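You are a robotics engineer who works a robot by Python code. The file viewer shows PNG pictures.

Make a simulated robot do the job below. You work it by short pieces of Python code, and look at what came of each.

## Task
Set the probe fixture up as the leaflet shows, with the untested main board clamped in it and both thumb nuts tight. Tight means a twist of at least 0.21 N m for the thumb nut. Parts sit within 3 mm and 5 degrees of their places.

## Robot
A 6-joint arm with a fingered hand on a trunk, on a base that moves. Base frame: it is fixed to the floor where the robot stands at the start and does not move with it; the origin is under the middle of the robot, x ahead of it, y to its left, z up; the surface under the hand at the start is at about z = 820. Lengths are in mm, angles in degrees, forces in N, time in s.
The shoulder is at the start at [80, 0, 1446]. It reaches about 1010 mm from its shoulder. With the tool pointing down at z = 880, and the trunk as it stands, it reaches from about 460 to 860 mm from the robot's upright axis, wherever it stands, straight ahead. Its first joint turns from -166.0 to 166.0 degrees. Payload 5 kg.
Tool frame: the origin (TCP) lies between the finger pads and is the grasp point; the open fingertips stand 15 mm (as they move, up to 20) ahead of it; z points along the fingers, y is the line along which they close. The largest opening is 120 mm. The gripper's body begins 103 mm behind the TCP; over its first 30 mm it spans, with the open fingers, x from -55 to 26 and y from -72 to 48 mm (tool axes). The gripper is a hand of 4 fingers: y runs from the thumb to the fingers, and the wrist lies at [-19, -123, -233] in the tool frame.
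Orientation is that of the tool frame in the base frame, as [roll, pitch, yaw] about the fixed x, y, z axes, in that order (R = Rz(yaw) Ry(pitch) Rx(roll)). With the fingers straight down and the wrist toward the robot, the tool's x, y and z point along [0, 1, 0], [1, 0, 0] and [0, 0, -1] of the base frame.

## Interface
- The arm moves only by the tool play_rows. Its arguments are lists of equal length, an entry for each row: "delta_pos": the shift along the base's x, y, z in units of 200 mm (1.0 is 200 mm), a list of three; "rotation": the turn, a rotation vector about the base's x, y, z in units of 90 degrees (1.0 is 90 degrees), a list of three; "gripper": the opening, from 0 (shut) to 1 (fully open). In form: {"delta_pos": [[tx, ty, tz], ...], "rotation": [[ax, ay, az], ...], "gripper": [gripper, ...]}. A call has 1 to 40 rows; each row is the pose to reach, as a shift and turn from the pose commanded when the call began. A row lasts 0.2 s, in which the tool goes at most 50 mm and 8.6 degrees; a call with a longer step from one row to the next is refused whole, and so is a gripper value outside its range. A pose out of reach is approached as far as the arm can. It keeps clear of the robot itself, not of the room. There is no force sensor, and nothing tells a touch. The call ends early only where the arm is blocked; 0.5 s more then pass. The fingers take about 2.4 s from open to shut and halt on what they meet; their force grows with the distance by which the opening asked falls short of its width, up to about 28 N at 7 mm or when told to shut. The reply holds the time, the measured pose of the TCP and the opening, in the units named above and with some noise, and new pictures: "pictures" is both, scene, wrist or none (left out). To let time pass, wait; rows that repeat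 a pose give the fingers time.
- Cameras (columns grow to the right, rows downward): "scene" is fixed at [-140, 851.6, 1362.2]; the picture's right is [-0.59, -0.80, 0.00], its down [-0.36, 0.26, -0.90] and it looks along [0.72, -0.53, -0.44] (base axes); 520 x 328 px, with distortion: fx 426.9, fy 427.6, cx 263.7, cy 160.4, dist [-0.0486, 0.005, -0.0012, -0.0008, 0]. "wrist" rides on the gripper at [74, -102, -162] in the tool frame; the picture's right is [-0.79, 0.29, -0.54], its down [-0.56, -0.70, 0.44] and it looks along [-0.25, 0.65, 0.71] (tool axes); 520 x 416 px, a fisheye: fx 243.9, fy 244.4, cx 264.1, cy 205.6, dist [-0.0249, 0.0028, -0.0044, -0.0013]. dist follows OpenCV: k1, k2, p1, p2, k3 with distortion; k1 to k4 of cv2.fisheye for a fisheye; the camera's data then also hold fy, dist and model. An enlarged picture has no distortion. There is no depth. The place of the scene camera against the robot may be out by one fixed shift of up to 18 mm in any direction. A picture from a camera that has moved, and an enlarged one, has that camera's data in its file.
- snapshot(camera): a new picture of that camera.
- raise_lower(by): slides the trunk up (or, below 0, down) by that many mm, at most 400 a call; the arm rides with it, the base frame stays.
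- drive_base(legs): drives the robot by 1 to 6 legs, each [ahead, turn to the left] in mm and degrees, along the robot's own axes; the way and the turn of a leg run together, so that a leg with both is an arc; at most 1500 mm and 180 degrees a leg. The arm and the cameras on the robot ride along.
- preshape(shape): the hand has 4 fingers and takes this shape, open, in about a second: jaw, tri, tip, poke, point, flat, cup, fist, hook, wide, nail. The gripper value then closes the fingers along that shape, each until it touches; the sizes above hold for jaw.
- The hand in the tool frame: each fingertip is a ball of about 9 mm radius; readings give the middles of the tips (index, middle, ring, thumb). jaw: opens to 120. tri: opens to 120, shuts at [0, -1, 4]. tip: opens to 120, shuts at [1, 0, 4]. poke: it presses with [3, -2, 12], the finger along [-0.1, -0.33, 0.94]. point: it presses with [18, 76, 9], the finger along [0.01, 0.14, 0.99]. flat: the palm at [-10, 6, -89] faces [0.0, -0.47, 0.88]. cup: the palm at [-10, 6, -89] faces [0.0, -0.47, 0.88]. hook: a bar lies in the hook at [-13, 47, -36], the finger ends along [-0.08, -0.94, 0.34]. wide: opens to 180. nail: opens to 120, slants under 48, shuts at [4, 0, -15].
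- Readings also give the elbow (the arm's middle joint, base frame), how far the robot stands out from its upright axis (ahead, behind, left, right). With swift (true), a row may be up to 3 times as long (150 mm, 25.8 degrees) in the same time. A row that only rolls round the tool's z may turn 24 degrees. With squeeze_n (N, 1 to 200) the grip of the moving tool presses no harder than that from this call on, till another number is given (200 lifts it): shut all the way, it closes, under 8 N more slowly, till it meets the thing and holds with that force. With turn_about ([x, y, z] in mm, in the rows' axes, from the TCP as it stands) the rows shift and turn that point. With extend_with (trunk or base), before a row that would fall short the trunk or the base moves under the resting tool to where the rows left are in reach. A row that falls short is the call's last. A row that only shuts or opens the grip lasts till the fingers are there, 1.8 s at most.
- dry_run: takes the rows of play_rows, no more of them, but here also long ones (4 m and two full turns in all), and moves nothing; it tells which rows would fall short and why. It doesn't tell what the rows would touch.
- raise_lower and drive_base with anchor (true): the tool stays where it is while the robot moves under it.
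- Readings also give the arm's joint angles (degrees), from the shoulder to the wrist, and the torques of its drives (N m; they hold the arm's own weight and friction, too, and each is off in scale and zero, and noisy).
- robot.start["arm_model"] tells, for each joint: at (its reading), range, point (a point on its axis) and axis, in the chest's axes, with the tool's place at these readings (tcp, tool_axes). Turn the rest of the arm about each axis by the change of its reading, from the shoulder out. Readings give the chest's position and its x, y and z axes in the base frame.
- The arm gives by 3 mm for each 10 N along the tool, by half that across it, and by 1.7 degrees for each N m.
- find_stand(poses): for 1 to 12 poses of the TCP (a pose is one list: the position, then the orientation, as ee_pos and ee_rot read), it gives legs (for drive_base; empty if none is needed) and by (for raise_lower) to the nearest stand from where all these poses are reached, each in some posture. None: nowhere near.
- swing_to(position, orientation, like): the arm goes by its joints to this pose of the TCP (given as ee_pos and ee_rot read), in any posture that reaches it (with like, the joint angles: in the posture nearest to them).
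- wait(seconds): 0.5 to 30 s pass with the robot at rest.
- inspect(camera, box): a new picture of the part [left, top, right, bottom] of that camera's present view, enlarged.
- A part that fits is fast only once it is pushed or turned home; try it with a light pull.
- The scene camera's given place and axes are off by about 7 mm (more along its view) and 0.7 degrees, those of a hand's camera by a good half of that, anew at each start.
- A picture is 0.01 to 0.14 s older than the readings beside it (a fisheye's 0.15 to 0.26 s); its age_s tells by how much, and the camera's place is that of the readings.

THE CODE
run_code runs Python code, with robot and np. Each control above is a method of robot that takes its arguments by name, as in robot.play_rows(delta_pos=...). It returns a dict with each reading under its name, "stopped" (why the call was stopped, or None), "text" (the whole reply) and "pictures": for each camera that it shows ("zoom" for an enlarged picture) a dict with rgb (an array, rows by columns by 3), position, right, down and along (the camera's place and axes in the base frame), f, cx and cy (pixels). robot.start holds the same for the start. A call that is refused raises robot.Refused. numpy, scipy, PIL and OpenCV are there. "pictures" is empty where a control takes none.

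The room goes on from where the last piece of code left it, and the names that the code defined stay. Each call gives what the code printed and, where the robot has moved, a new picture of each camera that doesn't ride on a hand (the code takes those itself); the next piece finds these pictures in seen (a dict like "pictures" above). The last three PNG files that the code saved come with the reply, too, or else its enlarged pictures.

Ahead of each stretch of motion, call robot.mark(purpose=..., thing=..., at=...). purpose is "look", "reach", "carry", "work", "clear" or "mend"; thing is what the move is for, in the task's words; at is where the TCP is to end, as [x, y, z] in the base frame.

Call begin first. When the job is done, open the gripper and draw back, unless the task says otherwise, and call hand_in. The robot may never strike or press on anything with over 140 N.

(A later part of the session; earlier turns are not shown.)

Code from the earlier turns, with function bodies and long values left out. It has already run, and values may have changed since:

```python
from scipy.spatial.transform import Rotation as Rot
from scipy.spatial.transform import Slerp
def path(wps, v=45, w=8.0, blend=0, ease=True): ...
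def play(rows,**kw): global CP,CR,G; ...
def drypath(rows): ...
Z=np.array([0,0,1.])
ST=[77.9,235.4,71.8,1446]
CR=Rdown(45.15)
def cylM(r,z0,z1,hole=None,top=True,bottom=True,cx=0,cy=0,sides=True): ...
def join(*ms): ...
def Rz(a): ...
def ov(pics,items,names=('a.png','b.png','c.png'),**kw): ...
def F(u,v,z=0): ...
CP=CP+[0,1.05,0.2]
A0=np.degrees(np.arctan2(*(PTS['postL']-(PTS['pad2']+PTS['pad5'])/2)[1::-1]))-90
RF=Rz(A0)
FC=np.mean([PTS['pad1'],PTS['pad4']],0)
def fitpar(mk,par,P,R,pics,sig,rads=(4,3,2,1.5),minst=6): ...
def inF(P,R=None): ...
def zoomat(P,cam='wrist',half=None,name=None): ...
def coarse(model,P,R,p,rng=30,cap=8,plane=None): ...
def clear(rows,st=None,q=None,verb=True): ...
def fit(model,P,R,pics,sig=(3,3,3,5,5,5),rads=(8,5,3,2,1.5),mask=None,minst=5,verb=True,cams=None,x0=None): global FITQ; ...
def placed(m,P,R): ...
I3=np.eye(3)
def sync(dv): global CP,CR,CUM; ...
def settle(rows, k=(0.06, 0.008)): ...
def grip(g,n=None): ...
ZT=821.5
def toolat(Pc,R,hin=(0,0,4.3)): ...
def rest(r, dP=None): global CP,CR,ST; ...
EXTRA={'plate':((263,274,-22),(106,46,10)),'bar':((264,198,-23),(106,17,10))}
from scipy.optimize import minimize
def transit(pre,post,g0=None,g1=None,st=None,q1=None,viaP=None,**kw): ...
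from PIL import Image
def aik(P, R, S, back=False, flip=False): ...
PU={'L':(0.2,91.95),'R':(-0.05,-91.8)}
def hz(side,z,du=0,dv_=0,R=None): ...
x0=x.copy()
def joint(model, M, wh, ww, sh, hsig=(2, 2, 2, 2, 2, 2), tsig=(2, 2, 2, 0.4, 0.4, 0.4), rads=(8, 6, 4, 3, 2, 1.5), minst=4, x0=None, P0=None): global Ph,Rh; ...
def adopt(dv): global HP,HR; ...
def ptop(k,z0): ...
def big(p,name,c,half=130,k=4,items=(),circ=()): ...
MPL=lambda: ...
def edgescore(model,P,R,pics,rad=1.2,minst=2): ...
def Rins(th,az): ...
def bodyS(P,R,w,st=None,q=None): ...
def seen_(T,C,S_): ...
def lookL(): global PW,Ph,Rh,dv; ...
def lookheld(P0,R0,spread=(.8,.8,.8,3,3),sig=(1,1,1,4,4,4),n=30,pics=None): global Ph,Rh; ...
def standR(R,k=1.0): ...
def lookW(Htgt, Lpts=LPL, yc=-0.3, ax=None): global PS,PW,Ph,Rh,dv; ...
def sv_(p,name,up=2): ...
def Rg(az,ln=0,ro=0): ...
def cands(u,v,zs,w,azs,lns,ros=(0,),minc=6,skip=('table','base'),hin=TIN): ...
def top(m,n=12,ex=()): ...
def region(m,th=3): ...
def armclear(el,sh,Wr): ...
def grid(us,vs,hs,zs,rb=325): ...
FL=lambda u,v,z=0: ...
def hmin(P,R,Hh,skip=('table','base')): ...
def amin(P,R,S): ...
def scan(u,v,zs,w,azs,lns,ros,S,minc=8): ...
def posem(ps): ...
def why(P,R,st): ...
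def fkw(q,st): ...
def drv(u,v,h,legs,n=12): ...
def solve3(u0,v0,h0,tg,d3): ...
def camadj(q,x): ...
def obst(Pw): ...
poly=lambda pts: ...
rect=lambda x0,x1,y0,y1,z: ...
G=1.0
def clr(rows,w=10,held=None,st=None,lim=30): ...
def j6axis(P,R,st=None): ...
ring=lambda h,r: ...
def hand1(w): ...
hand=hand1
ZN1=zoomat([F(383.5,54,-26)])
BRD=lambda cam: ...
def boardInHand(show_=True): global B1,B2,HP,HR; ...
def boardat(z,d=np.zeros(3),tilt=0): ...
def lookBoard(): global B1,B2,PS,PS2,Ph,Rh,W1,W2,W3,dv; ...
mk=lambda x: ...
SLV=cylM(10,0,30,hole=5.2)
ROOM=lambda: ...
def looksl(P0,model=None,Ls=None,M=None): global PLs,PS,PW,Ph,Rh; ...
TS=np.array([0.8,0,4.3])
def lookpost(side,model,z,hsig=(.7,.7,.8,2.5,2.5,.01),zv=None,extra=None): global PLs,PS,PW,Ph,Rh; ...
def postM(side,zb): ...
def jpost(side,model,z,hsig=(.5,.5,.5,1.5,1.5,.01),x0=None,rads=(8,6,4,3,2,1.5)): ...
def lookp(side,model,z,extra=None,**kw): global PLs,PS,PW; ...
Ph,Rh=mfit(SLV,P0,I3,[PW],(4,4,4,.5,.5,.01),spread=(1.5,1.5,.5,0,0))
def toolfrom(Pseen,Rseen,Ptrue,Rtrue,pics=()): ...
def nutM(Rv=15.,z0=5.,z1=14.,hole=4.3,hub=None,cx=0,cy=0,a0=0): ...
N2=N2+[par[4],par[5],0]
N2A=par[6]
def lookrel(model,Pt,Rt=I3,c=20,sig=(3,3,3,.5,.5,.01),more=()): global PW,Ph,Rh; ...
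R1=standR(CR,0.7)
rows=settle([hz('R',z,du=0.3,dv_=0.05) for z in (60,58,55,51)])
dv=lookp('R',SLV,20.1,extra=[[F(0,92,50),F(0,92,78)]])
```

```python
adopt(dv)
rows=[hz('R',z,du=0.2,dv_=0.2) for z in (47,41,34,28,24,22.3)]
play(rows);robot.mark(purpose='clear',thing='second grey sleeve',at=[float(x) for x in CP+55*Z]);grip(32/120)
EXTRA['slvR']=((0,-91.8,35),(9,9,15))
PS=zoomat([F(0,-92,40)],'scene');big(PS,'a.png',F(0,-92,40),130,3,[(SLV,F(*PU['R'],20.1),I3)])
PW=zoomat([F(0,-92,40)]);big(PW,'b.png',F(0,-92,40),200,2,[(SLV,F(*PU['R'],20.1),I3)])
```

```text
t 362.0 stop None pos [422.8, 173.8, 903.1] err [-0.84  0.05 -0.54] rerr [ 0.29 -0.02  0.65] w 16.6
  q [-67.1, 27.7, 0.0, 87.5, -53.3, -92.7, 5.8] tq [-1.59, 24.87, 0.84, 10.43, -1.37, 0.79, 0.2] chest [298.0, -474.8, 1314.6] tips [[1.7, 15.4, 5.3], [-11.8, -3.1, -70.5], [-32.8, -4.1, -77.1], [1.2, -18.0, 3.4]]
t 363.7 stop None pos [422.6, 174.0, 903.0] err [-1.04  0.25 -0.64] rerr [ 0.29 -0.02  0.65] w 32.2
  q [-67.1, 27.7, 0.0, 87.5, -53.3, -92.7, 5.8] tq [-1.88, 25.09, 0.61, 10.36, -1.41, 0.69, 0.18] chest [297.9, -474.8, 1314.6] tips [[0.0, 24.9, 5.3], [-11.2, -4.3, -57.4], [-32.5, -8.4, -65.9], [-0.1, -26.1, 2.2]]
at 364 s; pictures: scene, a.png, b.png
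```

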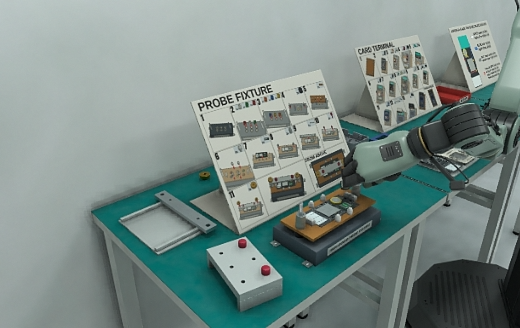

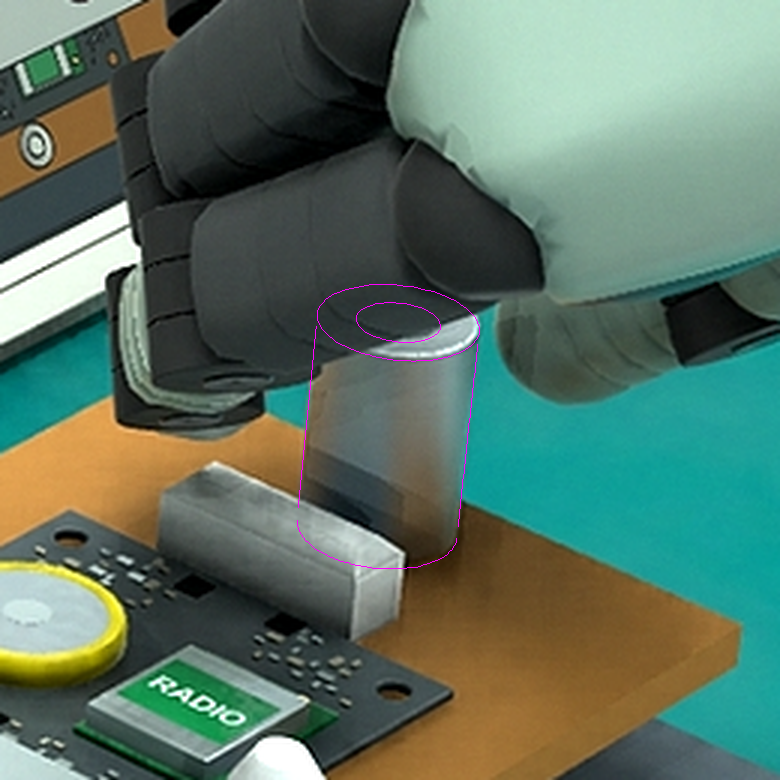

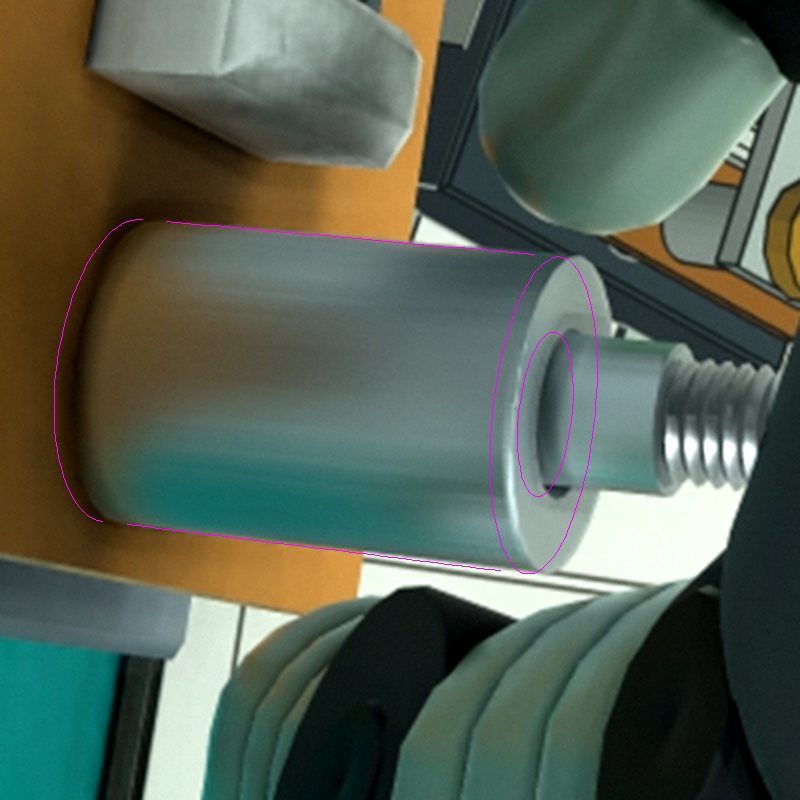

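```python
EXTRA['nut2']=((375.3,-28.7,-26),(14,14,7));print(inF(N2),N2A-A0)
def allc(P,R,w,st,skip=()):
    Q,ok,el,sh,Wr=aik(P,R,[st])
    if not ok[0]: return None
    S_=bodyS(P,R,w,st);o=obst(S_[:,:3]);return {k:float((d-S_[:,3]).min()) for k,d in o.items() if k not in skip},Q[0]
res=[]
for z in (1314.6,1280,1250):
  st=ST[:3]+[z]
  for az in (130,135,140,145,150,155,160):
    for ln in (-44,-48,-52,-56,-60,-64):
      for ro in (0,):
        R=Rg(az,ln,ro);P=toolat(N2+11*Z,R,TS);a=allc(P,R,46,st,('nut2',))
        if a is None or a[1][3]<22: continue
        c,q=a;k=min(('leaf','wall','leafsup','leaf2'),key=c.get);res.append((round(c[k],1),k,z,az,ln,round(c['table'],1),round(c['bstand']),q.round().astype(int).tolist()))
res.sort(key=lambda x:-x[0]);print(*res[:16],sep='\n');print([r for r in res if r[2]>1300][:5])
```

```text
uvz [375.33 -28.8  -33.29] -4.609578706822129
(33.7, 'leafsup', 1280, 145, -60, 1.8, 7, [-11, 43, 0, 47, 62, -58, -145])
(33.7, 'leafsup', 1250, 145, -60, 1.8, 7, [-11, 43, 0, 53, 59, -61, -140])
(31.3, 'leaf', 1314.6, 145, -60, 1.8, 7, [-11, 45, 0, 38, 67, -55, -154])
(30.4, 'wall', 1250, 145, -56, 1.8, 19, [-11, 45, 0, 51, 56, -63, -136])
(29.0, 'leaf', 1280, 145, -56, 1.8, 19, [-11, 45, 0, 45, 59, -60, -141])
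(28.2, 'leafsup', 1314.6, 145, -64, 1.9, -3, [-11, 43, 0, 38, 71, -53, -159])
(28.2, 'leafsup', 1280, 145, -64, 1.9, -3, [-11, 41, 0, 48, 66, -56, -151])
(28.2, 'leafsup', 1250, 145, -64, 1.9, -3, [-11, 41, 0, 54, 63, -59, -145])
(24.5, 'leafsup', 1280, 140, -60, 1.8, 11, [-12, 40, 0, 53, 58, -54, -139])
(24.5, 'leafsup', 1250, 140, -60, 1.8, 11, [-12, 40, 0, 58, 55, -57, -134])
(24.2, 'wall', 1250, 145, -52, 1.8, 32, [-11, 47, 0, 49, 54, -65, -132])
(24.1, 'leaf', 1250, 140, -56, 1.8, 22, [-12, 42, 0, 56, 53, -59, -129])
(24.0, 'leaf', 1314.6, 145, -56, 1.8, 19, [-11, 47, 0, 36, 63, -56, -149])
(22.9, 'leaf', 1314.6, 140, -60, 1.8, 11, [-12, 41, 0, 45, 63, -51, -146])
(21.5, 'leaf', 1280, 145, -52, 1.8, 32, [-11, 47, 0, 43, 56, -62, -137])
(20.9, 'leaf', 1280, 140, -56, 1.8, 22, [-12, 42, 0, 51, 55, -56, -134])
[(31.3, 'leaf', 1314.6, 145, -60, 1.8, 7, [-11, 45, 0, 38, 67, -55, -154]), (28.2, 'leafsup', 1314.6, 145, -64, 1.9, -3, [-11, 43, 0, 38, 71, -53, -159]), (24.0, 'leaf', 1314.6, 145, -56, 1.8, 19, [-11, 47, 0, 36, 63, -56, -149]), (22.9, 'leaf', 1314.6, 140, -60, 1.8, 11, [-12, 41, 0, 45, 63, -51, -146]), (20.4, 'wall', 1314.6, 150, -64, 1.9, -3, [-10, 49, 0, 26, 75, -58, -168])]
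at 364 s; pictures: none, as the robot has not moved
```

```python
res=[]
for u in (-50,-20,10,40,70):
  for v in (-160,-190,-220,-250):
    for az in (30,45,60,75,145,160,175,190):
        R=Rg(az,-57);P=toolat(F(u,v,-22.3),R,TS);a=allc(P,R,46,ST,('nut2',))
        if a is None or a[1][3]<22 or abs(a[1][5])>112 or abs(a[1][6])>165: continue
        c,q=a;Q,ok,el,sh,Wr=aik(P,R,[ST]);e=RF.T@(el[0]-FC);S_=bodyS(P,R,46);cam=(S_[20:,2]-S_[20:,3]-ZT)
        k=min([k for k in c if k!='table'],key=c.get);res.append((round(min(c[k],e[2]+33.3-72-20),1),k,round(c[k]),u,v,az,'elb',e.round().astype(int).tolist(),q.round().astype(int).tolist()))
res.sort(key=lambda x:-x[0]);print(*res[:20],sep='\n')
print(np.round(hand(46)[-8:]))
```

```text
(17.1, 'next', 17, -20, -250, 45, 'elb', [-160, -533, 79], [-74, 17, 0, 87, -67, -111, 15])
(14.6, 'plateF', 15, -20, -220, 45, 'elb', [-164, -506, 92], [-73, 21, 0, 81, -67, -109, 17])
(np.float64(13.9), 'next', 16, -50, -220, 60, 'elb', [-167, -553, 73], [-79, 14, 0, 91, -66, -102, 10])
(12.6, 'plateF', 13, 10, -220, 45, 'elb', [-153, -509, 89], [-70, 20, 0, 82, -66, -107, 15])
(12.6, 'plateF', 13, 40, -220, 45, 'elb', [-142, -512, 87], [-66, 20, 0, 83, -66, -104, 14])
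(11.8, 'next', 12, 70, -220, 45, 'elb', [-132, -514, 86], [-63, 19, 0, 84, -66, -101, 12])
(11.6, 'leaf', 12, 70, -250, 30, 'elb', [-126, -490, 98], [-61, 23, 0, 78, -66, -112, 19])
(9.9, 'next', 10, 10, -250, 45, 'elb', [-149, -537, 77], [-70, 16, 0, 89, -67, -108, 14])
(8.0, 'plateF', 8, 70, -220, 30, 'elb', [-126, -461, 115], [-61, 28, 0, 70, -65, -110, 22])
(7.8, 'next', 8, -20, -220, 60, 'elb', [-157, -559, 70], [-75, 13, 0, 93, -66, -99, 9])
(np.float64(5.4), 'next', 6, -50, -250, 60, 'elb', [-160, -579, 64], [-80, 10, 0, 96, -67, -104, 9])
(4.8, 'base', 5, -50, -190, 60, 'elb', [-172, -527, 83], [-77, 18, 0, 85, -66, -101, 12])
(4.3, 'next', 4, 40, -250, 45, 'elb', [-140, -540, 75], [-67, 15, 0, 89, -67, -105, 12])
(3.5, 'next', 3, -50, -190, 75, 'elb', [-157, -580, 64], [-78, 10, 0, 97, -63, -90, 3])
(1.7, 'base', 2, -20, -190, 60, 'elb', [-161, -531, 80], [-74, 17, 0, 87, -65, -98, 10])
(1.0, 'next', 1, 10, -220, 60, 'elb', [-147, -563, 68], [-71, 12, 0, 94, -65, -96, 7])
(0.3, 'next', 0, 70, -250, 45, 'elb', [-131, -542, 74], [-63, 15, 0, 90, -66, -102, 10])
(-1.9, 'next', -2, -20, -250, 60, 'elb', [-151, -586, 62], [-76, 9, 0, 98, -66, -101, 8])
(-2.0, 'base', -2, -50, -190, 45, 'elb', [-180, -474, 111], [-75, 27, 0, 72, -66, -110, 21])
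(-3.1, 'next', -3, 40, -160, 190, 'elb', [-30, -578, 74], [-19, 15, 0, 90, 66, -99, -147])
[[  38.  -98. -174.   10.]
 [  57. -105. -175.   10.]
 [  76. -112. -177.   10.]
 [  78. -112. -175.   17.]
 [  78. -112. -175.   17.]
 [  78. -112. -175.   17.]
 [  72. -118. -190.    8.]
 [  50. -112. -195.    8.]]
at 364 s; pictures: none, as the robot has not moved
```

```python
res=[]
for z in (1400,1440,1480):
 st=ST[:3]+[z]
 for u in (-50,-20,10,40,70):
  for v in (-160,-190,-220,-250):
    for az in (45,60,75,90,105,120,135,150,165,180):
        R=Rg(az,-57);P=toolat(F(u,v,-22.3),R,TS);a=allc(P,R,46,st,('nut2',))
        if a is None or a[1][3]<22 or abs(a[1][5])>112 or abs(a[1][6])>165: continue
        c,q=a;Q,ok,el,sh,Wr=aik(P,R,[st]);e=RF.T@(el[0]-FC)
        k=min([k for k in c if k!='table'],key=c.get);res.append((round(float(min(c[k],e[2]+33.3-72-20)),1),k,round(c[k]),z,u,v,az,'elb',e.round().astype(int).tolist(),q.round().astype(int).tolist()))
res.sort(key=lambda x:-x[0]);print(*res[:14],sep='\n');print();print(*[r for r in res if r[5]>=-190 and r[3]<=1440][:10],sep='\n')
```

```text
(72.7, 'base', 73, 1440, -50, -250, 75, 'elb', [-142, -635, 180], [-81, 2, 0, 85, -64, -84, 21])
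(72.7, 'base', 73, 1480, -50, -250, 75, 'elb', [-145, -626, 221], [-81, 3, 0, 77, -65, -80, 28])
(69.5, 'base', 69, 1440, -20, -250, 75, 'elb', [-135, -643, 178], [-77, 0, 0, 87, -64, -80, 19])
(69.5, 'base', 69, 1480, -20, -250, 75, 'elb', [-138, -634, 219], [-77, 2, 0, 78, -66, -77, 26])
(69.3, 'base', 69, 1440, 10, -250, 75, 'elb', [-130, -650, 178], [-73, -1, 0, 88, -64, -76, 17])
(69.3, 'base', 69, 1480, 10, -250, 75, 'elb', [-132, -641, 219], [-73, 1, 0, 80, -66, -73, 24])
(67.6, 'next', 68, 1440, -50, -250, 90, 'elb', [-121, -690, 176], [-80, -6, 0, 94, -63, -70, 14])
(67.6, 'next', 68, 1440, -20, -250, 90, 'elb', [-119, -699, 177], [-75, -8, 0, 95, -63, -65, 11])
(67.6, 'next', 68, 1480, -50, -250, 90, 'elb', [-124, -682, 216], [-80, -5, 0, 86, -66, -67, 20])
(67.6, 'next', 68, 1480, -20, -250, 90, 'elb', [-121, -691, 216], [-75, -6, 0, 87, -66, -62, 18])
(65.4, 'next', 65, 1400, -50, -250, 75, 'elb', [-140, -639, 139], [-81, 1, 0, 93, -64, -87, 15])
(64.3, 'base', 64, 1440, -50, -220, 105, 'elb', [-115, -714, 178], [-75, -10, 0, 97, -59, -51, 2])
(64.3, 'base', 64, 1480, -50, -220, 105, 'elb', [-117, -706, 217], [-75, -9, 0, 89, -64, -48, 10])
(63.2, 'next', 63, 1400, -20, -250, 75, 'elb', [-134, -647, 138], [-77, 0, 0, 94, -63, -83, 13])

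(35.8, 'base', 36, 1400, -50, -190, 105, 'elb', [-121, -690, 136], [-73, -6, 0, 101, -54, -54, -6])
(35.8, 'base', 36, 1440, -50, -190, 105, 'elb', [-122, -687, 176], [-73, -6, 0, 94, -58, -50, 1])
(34.0, 'next', 34, 1400, -50, -190, 120, 'elb', [-118, -731, 139], [-66, -12, 0, 106, -36, -37, -28])
(34.0, 'next', 34, 1440, -50, -190, 120, 'elb', [-119, -727, 179], [-66, -12, 0, 99, -42, -32, -20])
(32.0, 'base', 32, 1400, -20, -190, 105, 'elb', [-121, -696, 136], [-68, -7, 0, 102, -51, -50, -10])
(32.0, 'base', 32, 1400, 10, -190, 105, 'elb', [-122, -699, 137], [-63, -8, 0, 102, -47, -46, -14])
(32.0, 'base', 32, 1440, -20, -190, 105, 'elb', [-122, -692, 176], [-68, -7, 0, 94, -56, -46, -2])
(32.0, 'base', 32, 1440, 10, -190, 105, 'elb', [-122, -695, 176], [-63, -7, 0, 95, -53, -42, -7])
(26.7, 'base', 27, 1400, -50, -190, 90, 'elb', [-137, -639, 139], [-77, 1, 0, 93, -61, -70, 6])
(26.7, 'base', 27, 1440, -50, -190, 90, 'elb', [-138, -635, 179], [-77, 2, 0, 86, -63, -67, 13])
at 364 s; pictures: none, as the robot has not moved
```

```python
Rn=Rg(145,-57);Pn=toolat(N2+11*Z,Rn,TS);gw=48/120
pre=[(CP+58*Z,CR,G,25)]
def postn(a,b,c):
    return [(F(386,-205,58),Rg(131,-40),gw),(F(*a[:3]),Rg(*a[3:]),gw,36),(F(*b[:3]),Rg(*b[3:]),gw,30),(Pn+RF@c,Rn,gw,22)]
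def minc(wps,w,keys=('leaf','wall','leafsup','leaf2','bstand'),n=5,st=None):
    m={}
    for (P0,R0_,*_),(P1,R1_,*_) in zip(wps[:-1],wps[1:]):
        sl=Slerp([0,1],Rot.from_matrix([R0_,R1_]))
        for t in np.linspace(0,1,n):
            a=allc(P0*(1-t)+P1*t,sl(t).as_matrix(),w,st or ST)
            if a is None: return {'far':-99}
            for k in keys: m[k]=min(m.get(k,1e9),a[0][k])
    return m
def cst(x):
    m=minc(postn(x[:5],x[5:],[0,-10,24]),48);return -min(m.values())+0.002*np.sum((x-x0)**2)
x0=np.array([383,-135,35,136,-46,378,-80,18,141,-52.]);r=minimize(cst,x0,method='Powell',options={'maxfev':500,'xtol':.5,'ftol':.01});print(r.x.round(1),minc(postn(r.x[:5],r.x[5:],[0,-10,24]),48),minc(postn(x0[:5],x0[5:],[0,-10,24]),48))
print(allc(Pn+RF@[0,-10,24],Rn,48,ST)[0])
```

```text
[ 383.9 -118.8   35.4  135.7  -41.9  378.   -80.    18.   141.   -52. ] {'leaf': 29.348495730489248, 'wall': 26.40958017499753, 'leafsup': 26.4369529223844, 'leaf2': 48.46107548684033, 'bstand': 34.48428243570215} {'leaf': 29.34849573048919, 'wall': 26.40958017499753, 'leafsup': 20.13966221124621, 'leaf2': 48.46107548684033, 'bstand': 33.07722774499427}
{'leaf': 29.34849573048909, 'wall': 31.876635420253535, 'leafsup': 37.04219554605875, 'postL': 323.8210064368852, 'postR': 274.4982777077998, 'base': 225.05894510416496, 'rack': 323.6334722794686, 'table': 25.834328164860835, 'leaf2': 95.110607415185, 'bar': 191.95377078536242, 'stand': 193.7127997034676, 'plateF': 236.4249174031148, 'stopL': 302.79849535148986, 'stopR': 265.5595173232701, 'pin4': 346.19048473088424, 'pin5': 425.9057113321531, 'pinF0': 245.07978233448273, 'pinF1': 257.4199814675204, 'pinF2': 316.5636766212408, 'pinF3': 326.616243148292, 'next': 105.0942245075591, 'bstand': 41.94647402965099, 'boardF': 251.8756106648475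, 'slvL': 316.18336042765833, 'nut2': 15.748425990776365, 'nut1': 56.06060021941278, 'slvR': 270.04102274369694}
at 364 s; pictures: none, as the robot has not moved
```

```python
XN=r.x.copy();post=postn(XN[:5],XN[5:],[0,-10,24])
rows=transit(pre,post,G,gw,viaP=[(F(120,-110,260),Rg(90,-42)),(F(380,-190,230),Rg(125,-35))],margin=35)
rows=settle(rows);clr(rows,w=32,lim=32);b,qs,e=clear(rows);print(len(rows),drypath(rows))
print([tuple((RF.T@(r_[0]-FC)).round().astype(int).tolist()) for r_ in rows[::2]])
```

```text
plan cost 555.5 lim 0.0 len 625.0 {'leaf': 34.2, 'wall': 26.8, 'leafsup': 34.8}
{'leaf': (29.3, 24, 99), 'wall': (26.4, 16, 15), 'leafsup': (26.3, 17, 14), 'postR': (9.3, 0, 39), 'table': (25.8, 24, 15), 'plateF': (22.7, 0, 15), 'stopR': (12.2, 0, 0), 'boardF': (17.7, 0, 0), 'nut2': (15.7, 24, 0), 'slvR': (3.8, 0, 15)}
clear {'leaf': (25.9, 23, 98), 'wall': (25.9, 18, 101), 'leafsup': (26.3, 17, 14), 'postR': (10.0, 0, 15), 'table': (25.8, 24, 15), 'plateF': (28.8, 0, 15), 'stopR': (18.4, 0, 0), 'boardF': (23.8, 0, 0), 'nut2': (15.7, 24, 0), 'slvR': (5.7, 0, 15)} ikerr 0.0001 qend [ -11.   43.    0.   47.   60.  -60. -143.] J6 min -104.0
25 every row is in reach
[(-1, -91, 61), (7, -91, 114), (66, -93, 178), (136, -96, 234), (217, -103, 272), (301, -125, 270), (360, -157, 214), (385, -184, 132), (386, -193, 57), (384, -126, 37), (377, -73, 16), (374, -42, 5), (374, -41, 5)]
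at 364 s; pictures: scene
```

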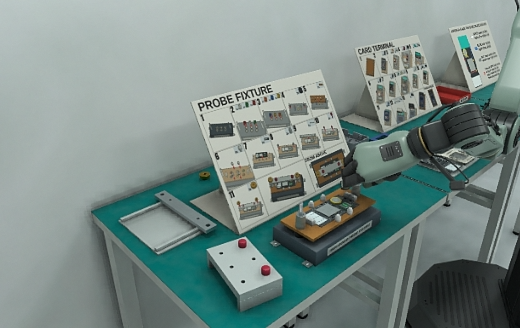

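```python
robot.mark(purpose='reach',thing='first thumb nut (picked up early, only reachable from this side)',at=[float(x) for x in Pn])
play(rows)
NUT=join(nutM(15,5,14,4.25),cylM(8,0,4,top=False,sides=False));RN2=Rz(N2A);N2t=N2-[0,0,0.4]
s=robot.snapshot(camera='wrist');Image.fromarray(np.asarray(s['pictures']['wrist']['rgb']).astype(np.uint8)).resize((1040,832)).save('c.png')
dv=lookrel(nutM(15,5,14,4.25),N2t,RN2,c=9,sig=(3,3,3,.5,.5,1))
```

```text
t 368.9 stop None pos [790.0, 260.6, 857.9] err [-1.21 -0.81 -1.61] rerr [0.01 0.43 0.34] w 46.6
  q [-10.5, 43.6, 0.0, 45.4, 60.6, -60.2, -143.5] tq [-2.01, 30.87, 0.88, 11.15, 1.62, 0.19, 0.25] chest [298.1, -474.9, 1314.6] tips [[-0.1, 32.8, 5.6], [-10.9, -4.4, -56.0], [-33.5, -8.5, -65.7], [-0.5, -33.6, 3.2]]
1210.3 [24.8   6.65 30.47] [-47.9   0.3 -31.5]
1210.26 [24.81  6.64 30.45] [-47.9   0.3 -31.4]
1210.25 [24.83  6.6  30.39] [-47.9   0.3 -31.4]
1210.24 [24.84  6.59 30.36] [-47.9   0.3 -31.4]
fit d [ 0.01 -0.01  0.    0.01 -0.07 -0.06] sd [0.06 0.7  0.17 0.17 0.17 0.84] n [215] inl 0.99
uvz [374.99 -27.72 -32.68] rot [ 0.1  -0.47 -4.7 ]
tool true-cmd [ 0.78 -0.95 -0.99 -0.13  0.46  0.1 ]
at 369 s; pictures: scene, c.png, a.png
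```

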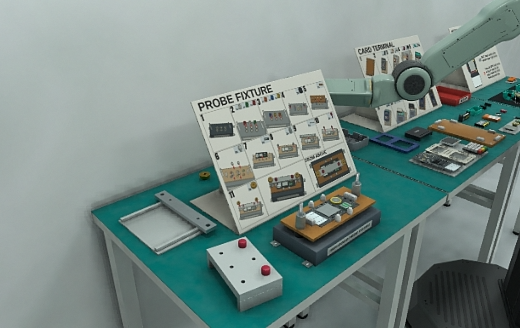

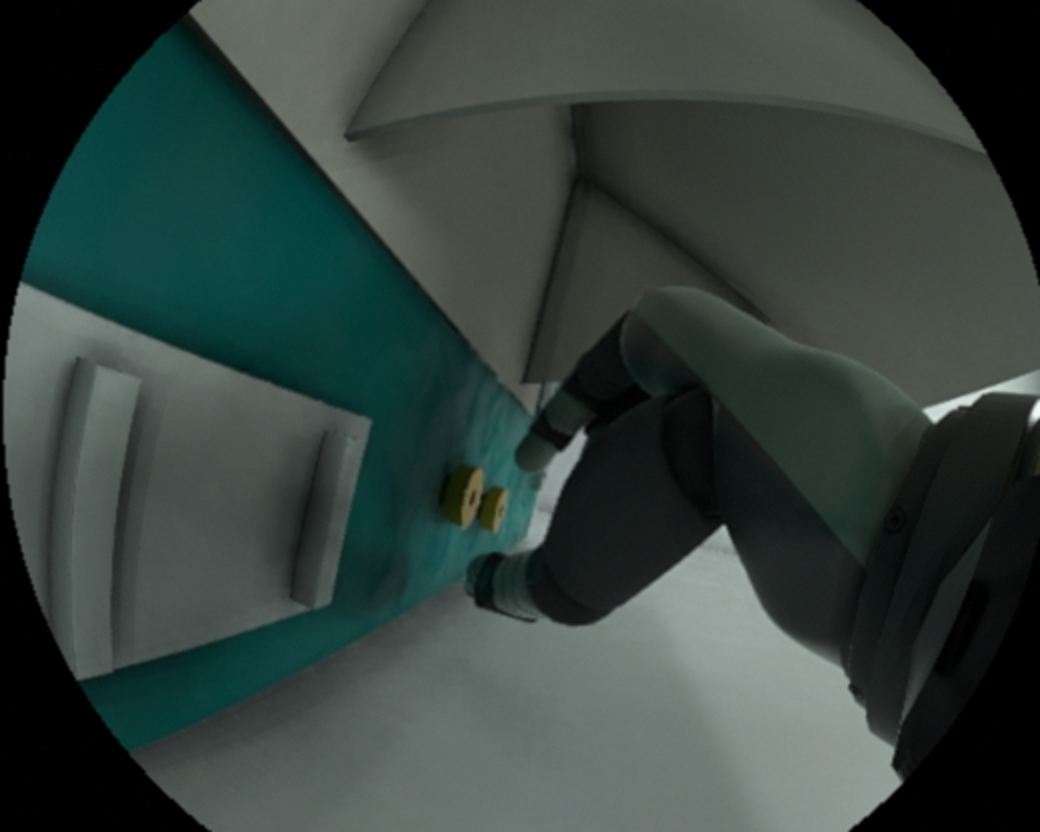

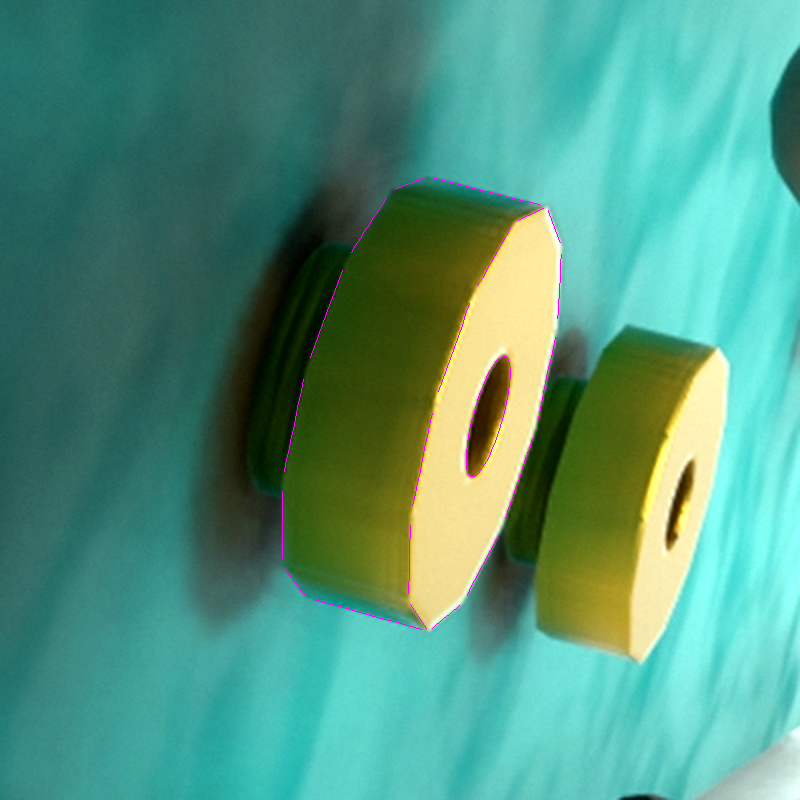

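```python
par=fitpar(lambda x:cylM(x[0],x[1],2.5,top=False),[8.5,0],N2t,RN2,[PW],[2,1],rads=(8,6,4,3,2),minst=2)
NK=nutM(15,5,14,4.25);ZN1b=zoomat([F(383.5,54,-24)]);ZN1b['dv']=dv
best=None
for a in range(0,30,5):
    P0=coarse(NK,F(383.5,54,-33.6),Rz(a),ZN1b,40);P1,R1=fit(NK,P0,Rz(a),[ZN1b,ZN1],sig=(4,4,1,.01,.01,8),minst=2,rads=(8,6,4,3,2,1.5),verb=False);s=edgescore(NK,P1,R1,[ZN1b,ZN1])
    if best is None or s>best[0]: best=(s,P1,R1)
_,N1,RN1=best;print(inF(N1,RN1));big(ZN1b,'b.png',N1+9*Z,130,3,[(NK,N1,RN1)]);big(ZN1,'c.png',N1+9*Z,130,3,[(NK,N1,RN1)])
sync(dv)
Pn=toolat(N2t+11.5*Z,Rn,TS)
rows=settle(path([(Pn+RF@[0,-1.5,12],Rn,G,12),(Pn+1.5*Z,Rn,G,6)],blend=0.3));clr(rows,w=46);play(rows)
dv=lookrel(NK,N2t,RN2,c=9,sig=(3,3,3,.5,.5,1));print('knob centre in tool',CR.T@(Ph+11*Rh[:,2]-CP))
```

```text
[ 8.78 -0.24] inl 0.6521739130434783
uvz [385.4   53.49 -34.22] rot [ 0.   -0.    3.79]
{'leaf': (25.6, 1, 99), 'table': (3.4, 5, 15), 'bstand': (17.6, 4, 85), 'nut2': (4.0, 4, 15)}
t 370.2 stop None pos [788.5, 272.7, 837.9] err [-1.69  1.34  0.79] rerr [0.28 0.09 0.39] w 46.6
  q [-11.3, 46.6, 0.0, 35.6, 64.5, -56.2, -150.6] tq [-2.11, 31.63, 0.66, 11.02, 1.55, 0.11, 0.22] chest [298.1, -475.0, 1314.6] tips [[-0.1, 32.8, 5.6], [-10.9, -4.4, -56.0], [-33.5, -8.5, -65.7], [-0.5, -33.6, 3.2]]
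1242.58 [13.    0.22 10.08] [-48.2   0.3 -31. ]
1242.58 [12.99  0.24 10.11] [-48.2   0.3 -31. ]
1242.58 [12.99  0.23 10.11] [-48.2   0.3 -31. ]
1242.57 [12.98  0.25 10.13] [-48.2   0.3 -31. ]
fit d [ 0.01 -0.07  0.01 -0.04 -0.02 -0.06] sd [0.06 0.56 0.1  0.14 0.15 0.85] n [210] inl 0.99
uvz [374.12 -30.21 -34.06] rot [-0.44 -0.1  -4.75]
tool true-cmd [1.1  1.41 0.36 0.43 0.12 0.14]
knob centre in tool [3.76 0.24 4.09]
at 370 s; pictures: scene, b.png, c.png, a.png
```

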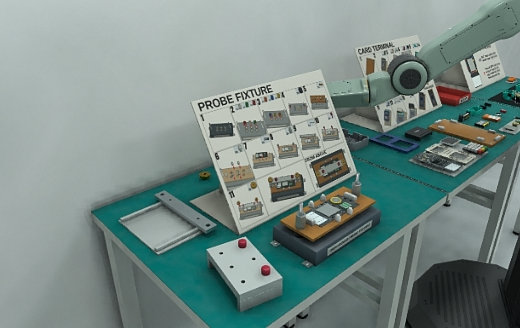

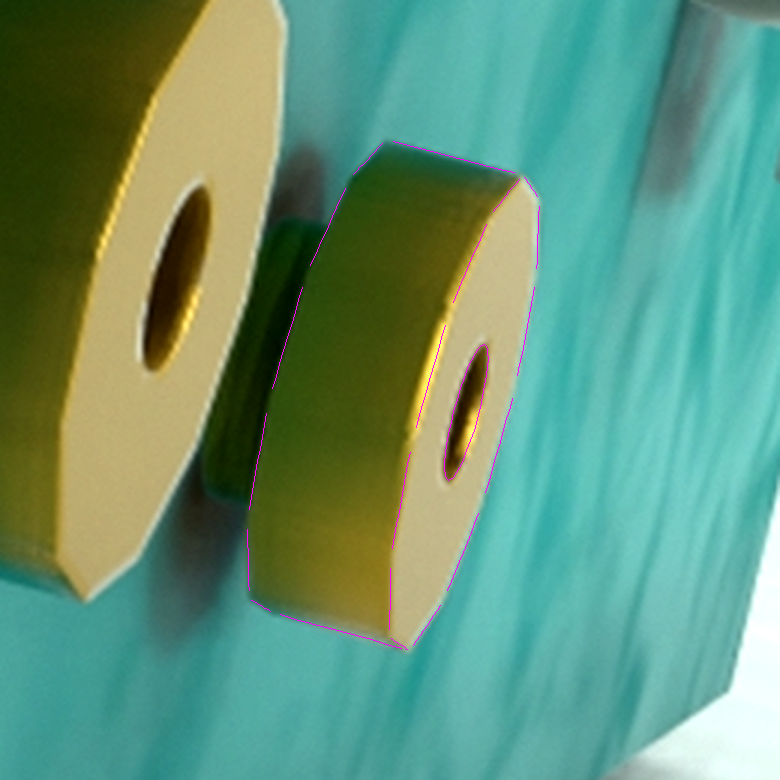

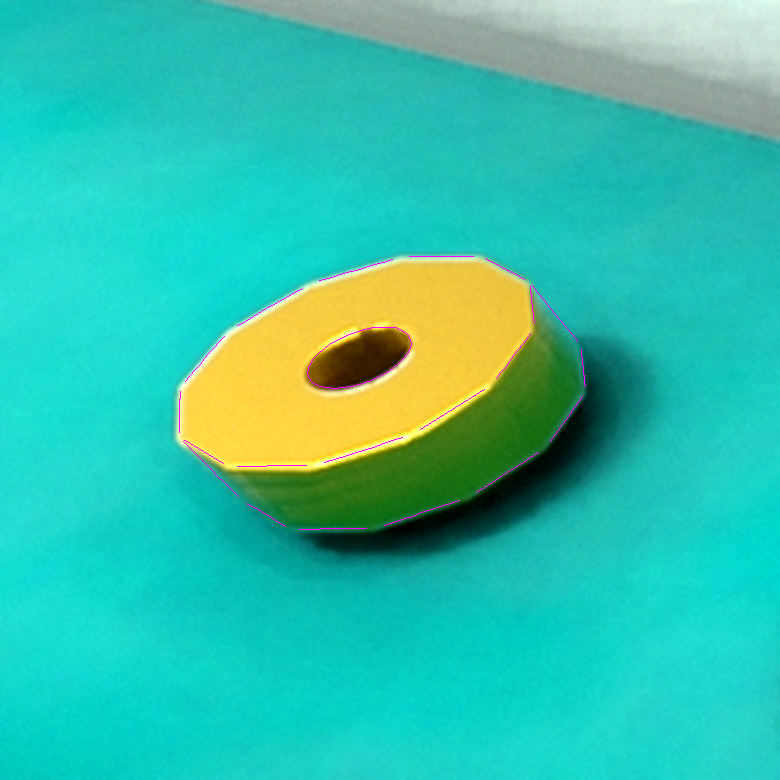

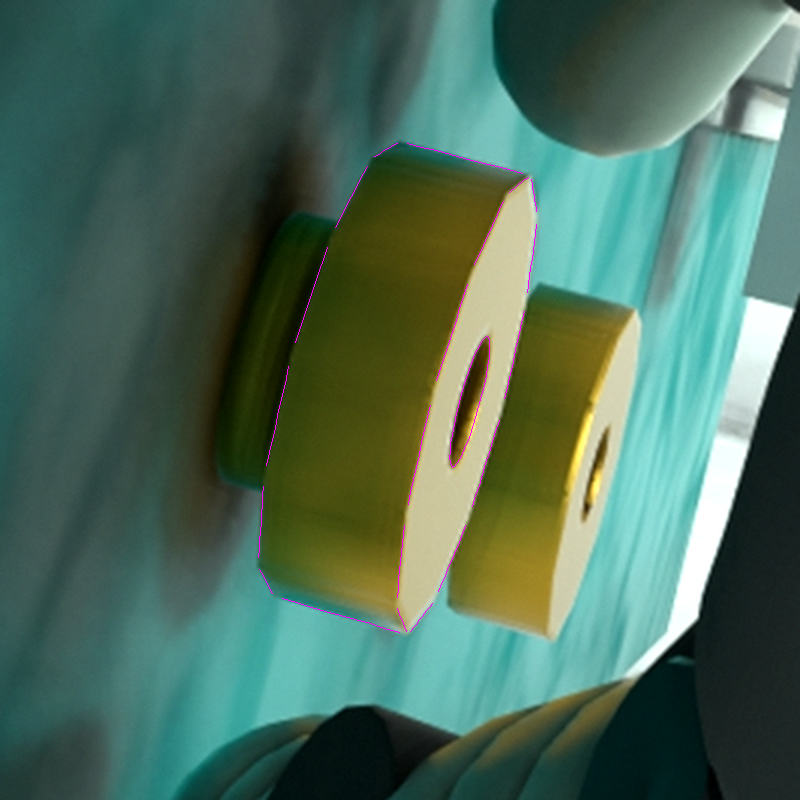

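```python
sync(dv);TN=np.array([0.6,0,4.1]);Pg=toolat(N2t+11.0*Z,CR,TN);Pg=CP+0.85*(Pg-CP)
play([((CP+Pg)/2,CR,42/120),(Pg,CR,37/120)])
grip(0,7)
dv=lookrel(NK,N2t,RN2,c=9,sig=(3,3,3,3,3,6));print('knob centre in tool',CR.T@(Ph+11*Rh[:,2]-CP),'axis',CR.T@Rh[:,2])
```

```text
t 371.1 stop None pos [787.7, 272.0, 834.4] err [-2.69  0.41 -0.82] rerr [-0.15 -0.03  0.25] w 38.2
  q [-11.3, 46.5, 0.0, 35.5, 64.6, -56.1, -151.0] tq [-1.86, 31.76, 0.67, 10.93, 1.61, -0.03, 0.24] chest [298.1, -474.8, 1314.6] tips [[1.3, 25.1, 4.2], [-12.4, -3.5, -57.8], [-32.8, -7.8, -67.2], [1.4, -26.7, 2.1]]
t 372.4 stop None pos [787.6, 271.9, 834.3] err [-2.79  0.31 -0.92] rerr [-0.15 -0.03  0.25] w 23.8
  q [-11.3, 46.5, 0.0, 35.5, 64.6, -56.1, -150.9] tq [-1.62, 31.86, 1.07, 11.39, 1.63, 0.04, 0.21] chest [298.0, -474.9, 1314.6] tips [[1.3, 20.4, 5.3], [-12.2, -4.5, -61.9], [-33.1, -7.6, -70.8], [-0.1, -23.8, 4.2]]
904.42 [ 9.94 -0.5  10.03] [-48.2   0.2 -31.1]
896.69 [10.34 -0.73  9.14] [-48.2   0.2 -31. ]
895.65 [10.37 -0.77  9.09] [-48.2   0.2 -31. ]
892.21 [10.26 -0.59  9.35] [-48.2   0.2 -31. ]
fit d [-0.23 -0.97  0.14 -0.07  0.05  1.4 ] sd [0.12 1.02 0.16 0.17 0.21 2.49] n [166] inl 0.96
uvz [375.51 -29.84 -33.22] rot [ 0.09  0.04 -2.78]
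tool true-cmd [-0.34  1.09 -0.47 -0.09 -0.05 -1.83]
knob centre in tool [ 1.09 -0.71  3.2 ] axis [-0.84  0.   -0.54]
at 372 s; pictures: scene, a.png
```

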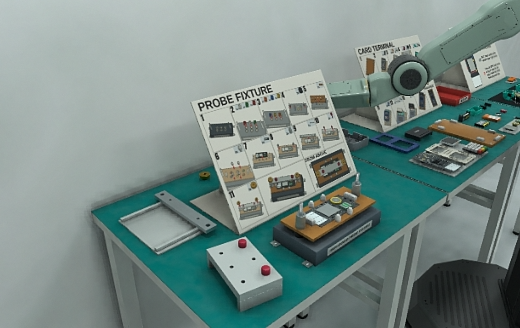

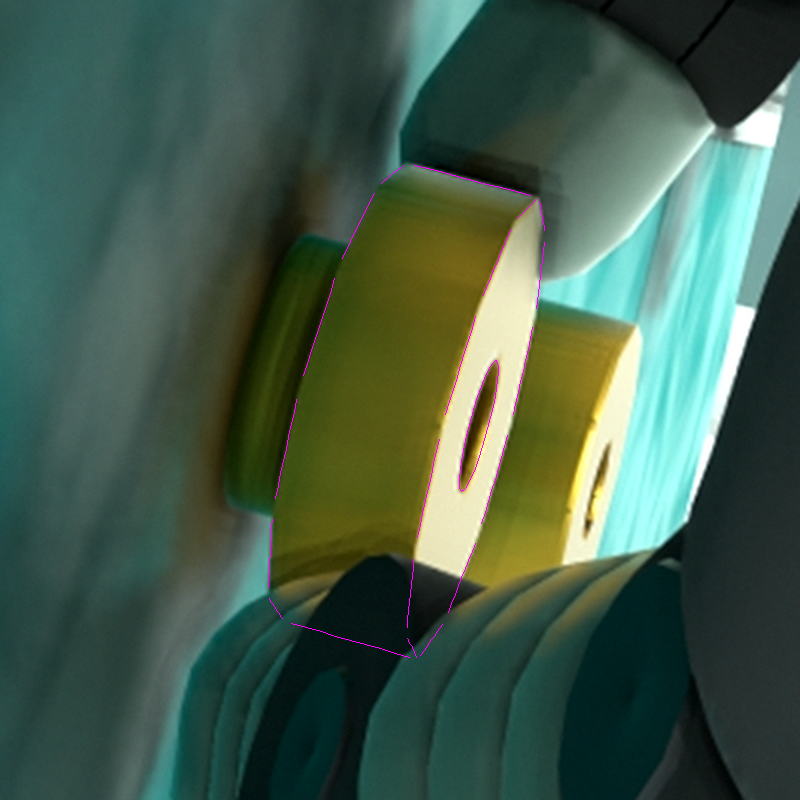

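```python
HP=CR.T@(Ph-CP);HR=CR.T@Rh;R0=standR(CR);EXTRA.pop('nut2');EXTRA['nut1']=((385.4,53.5,-26),(14,14,7))
Hn=np.array([np.r_[HP+HR@[10*np.cos(a),10*np.sin(a),8],8] for a in np.radians(np.arange(0,360,60))])
wp=postn(XN[:5],XN[5:],[0,-10,24])[::-1]
PE,RE=F(388,-225,62),Rg(130,-42)
rows1=path([(CP+7*Z,CR,0,9)]+[(w_[0],w_[1],0,v_) for w_,v_ in zip(wp[:3],(20,30,36))]+[(PE,RE,0,40)],blend=0.5);clr(rows1,w=30,held=Hn,lim=32);print(drypath(rows1))
for dz in (0,40,80,126):
    c,q=allc(PE+dz*Z,RE,30,ST[:3]+[ST[3]+dz]);print(dz,{k:round(v) for k,v in c.items() if v<50})
```

```text
{'leaf': (27.1, 0, 98), 'wall': (29.4, 5, 79), 'leafsup': (25.4, 6, 14), 'table': (3.4, 0, 15), 'bstand': (16.1, 0, 85), 'H:table': (2.0, 0, 5)}
every row is in reach
0 {'wall': 31, 'leaf2': 39, 'next': 46}
40 {'leaf': 47, 'wall': 31, 'leaf2': 39}
80 {'leaf': 28, 'wall': 31, 'leaf2': 40}
126 {'leaf': 32, 'wall': 31}
at 372 s; pictures: scene
```

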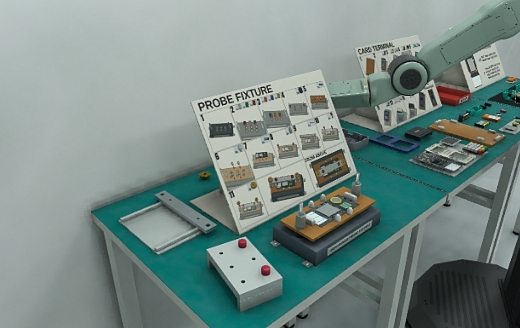

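```python
NS=F(5,-220,-33.5);Rd=Rz(92-145)@R0
robot.mark(purpose='carry',thing='first thumb nut, to a spot beside the fixture (to be gripped upright later)',at=[float(x) for x in NS-Rd@HP])
play(rows1)
r=robot.raise_lower(by=126);rest(r,dP=np.array([0,0,126.]));ST[0],ST[1]=297.0,-475.0
post=[(NS+45*Z-Rd@HP,Rd,0),(NS+5*Z-Rd@HP,Rd,0,20)]
rows=transit([],post,0,0,viaP=[(F(300,-300,260),Rg(120,-45)),(F(80,-260,160),Rg(100,-55))],margin=35,held=Hn,keepup=0.02,w=30)
rows=settle(rows);clr(rows,w=30,held=Hn,lim=35);b,qs,e=clear(rows);print(len(rows),drypath(rows))
print([tuple((RF.T@(r_[0]-FC)).round().astype(int).tolist()) for r_ in rows[::2]]);print('tilt',[int(np.degrees(np.arccos(min(1,(r_[1]@HR)[2,2])))) for r_ in rows[::2]])
PW=zoomat([CP+CR@HP+9*Z]);big(PW,'a.png',CP+CR@HP+9*Z,200,2,[(NK,CP+CR@HP,CR@HR)])
```

```text
t 374.7 stop None pos [822.4, 81.0, 916.1] err [-1.91  0.77 -0.69] rerr [-0.07  0.07  0.46] w 23.5
  q [0.2, 29.4, 0.0, 88.4, 43.8, -85.0, -105.9] tq [-2.01, 26.62, 0.67, 10.26, 1.36, 0.8, 0.13] chest [298.1, -474.8, 1314.6] tips [[1.3, 20.4, 5.3], [-11.5, -3.9, -68.8], [-33.2, -5.7, -77.5], [-0.1, -23.8, 4.2]]
t 376.8 stop None pos [820.8, 80.6, 1042.7] err [-3.51  0.37 -0.09] rerr [-0.25  0.03  0.42] w 23.5
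  q [0.2, 29.6, 0.0, 88.3, 43.7, -85.1, -105.8] tq [-1.99, 26.66, 0.68, 10.78, 1.41, 0.8, 0.2] chest [298.5, -475.3, 1440.6] tips [[1.3, 20.4, 5.3], [-11.5, -3.9, -68.8], [-33.2, -5.7, -77.5], [-0.1, -23.8, 4.2]]
ST [ 298.5 -475.3   35.8 1440.6]
plan cost 375.5 lim 0.0 len 542.0 {'leaf': 34.2, 'leafsup': 34.8}
{'leaf': (31.5, 1, 11), 'leafsup': (31.7, 3, 2), 'table': (6.2, 17, 15), 'H:leaf': (30.6, 4, 1), 'H:table': (4.8, 17, 0)}
clear {'table': (6.2, 17, 15)} ikerr 0.0001 qend [-69.  -5.   0.  94. -61. -58.   7.] J6 min -86.0
18 every row is in reach
[(379, -227, 205), (320, -234, 264), (240, -233, 277), (169, -226, 235), (113, -219, 172), (62, -216, 105), (13, -219, 37), (3, -219, -6), (3, -219, -15)]
tilt [13, 8, 5, 6, 5, 4, 1, 0, 0]
at 377 s; pictures: scene, a.png
```

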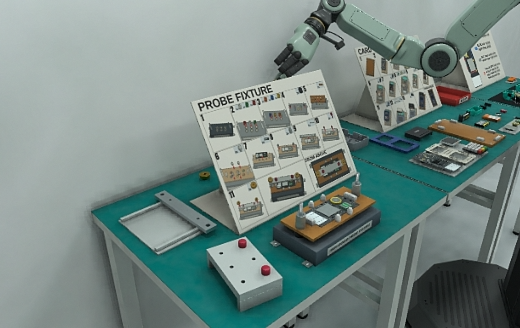

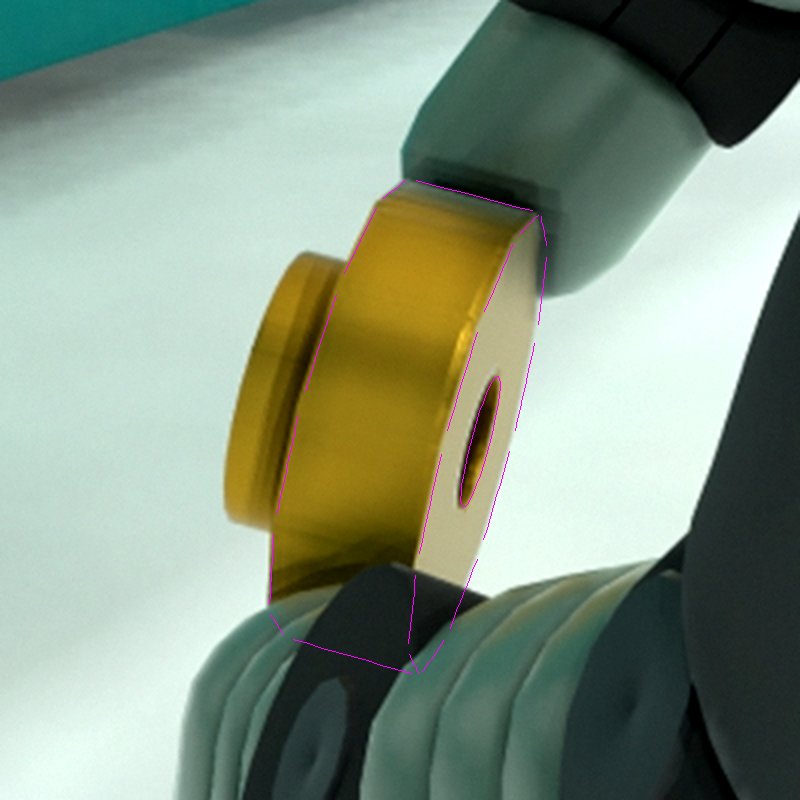

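```python
NUT=join(nutM(15,5,14,4.25),cylM(8.9,0,2.0,top=False))
play(rows)
P=CP+CR@HP;PS=zoomat([P+8*Z],'scene');PW=zoomat([P+8*Z])
PLs=[zoomat([F(a,-b,20) for a in(-45,45) for b in (60,105)]),zoomat([F(*PU['R'],20),F(*PU['R'],78)])]
MS=lambda:join(MPL(),placed(ptop('R',58),FC,RF),placed(ptop('L',58),FC,RF))
dv=joint(NUT,MS(),[PW],PLs,[PS],hsig=(.6,.6,.6,1.5,1.5,2),rads=(12,10,8,6,4,3,2,1.5),minst=3)
it=[(NUT,Ph,Rh),(MS(),np.zeros(3),I3)];big(PS,'a.png',P+8*Z,130,3,it);big(PW,'b.png',P+8*Z,200,2,it);ov([PLs[0]],[(MS(),np.zeros(3),I3)],names=['c.png'])
```

```text
t 380.7 stop None pos [436.3, 47.1, 841.8] err [-4.32  0.48  1.86] rerr [-0.32  0.22  0.23] w 24.4
  q [-69.8, -5.3, 0.0, 94.0, -60.3, -58.7, 6.0] tq [-1.72, 12.32, 0.61, 11.84, -1.41, 0.32, 0.14] chest [298.1, -475.5, 1440.6] tips [[1.3, 20.4, 5.3], [-11.5, -3.9, -68.8], [-33.3, -4.9, -78.4], [-1.6, -24.1, 3.0]]
tool [-0.61 -0.68  0.49 -0.57  0.78  0.36] in hand [-0.1  -0.11 -0.09  0.44 -0.59 -1.95] sd [0.46 0.66 0.27 0.06 0.13 0.14 0.14 0.22 0.34 1.15 0.18 0.76] n [217, 499, 159, 67] inl 0.88
seen uvz [   4.12 -220.83  -27.9 ] rot [ -2.23  -0.99 -54.72]
at 381 s; pictures: scene, a.png, b.png, c.png
```

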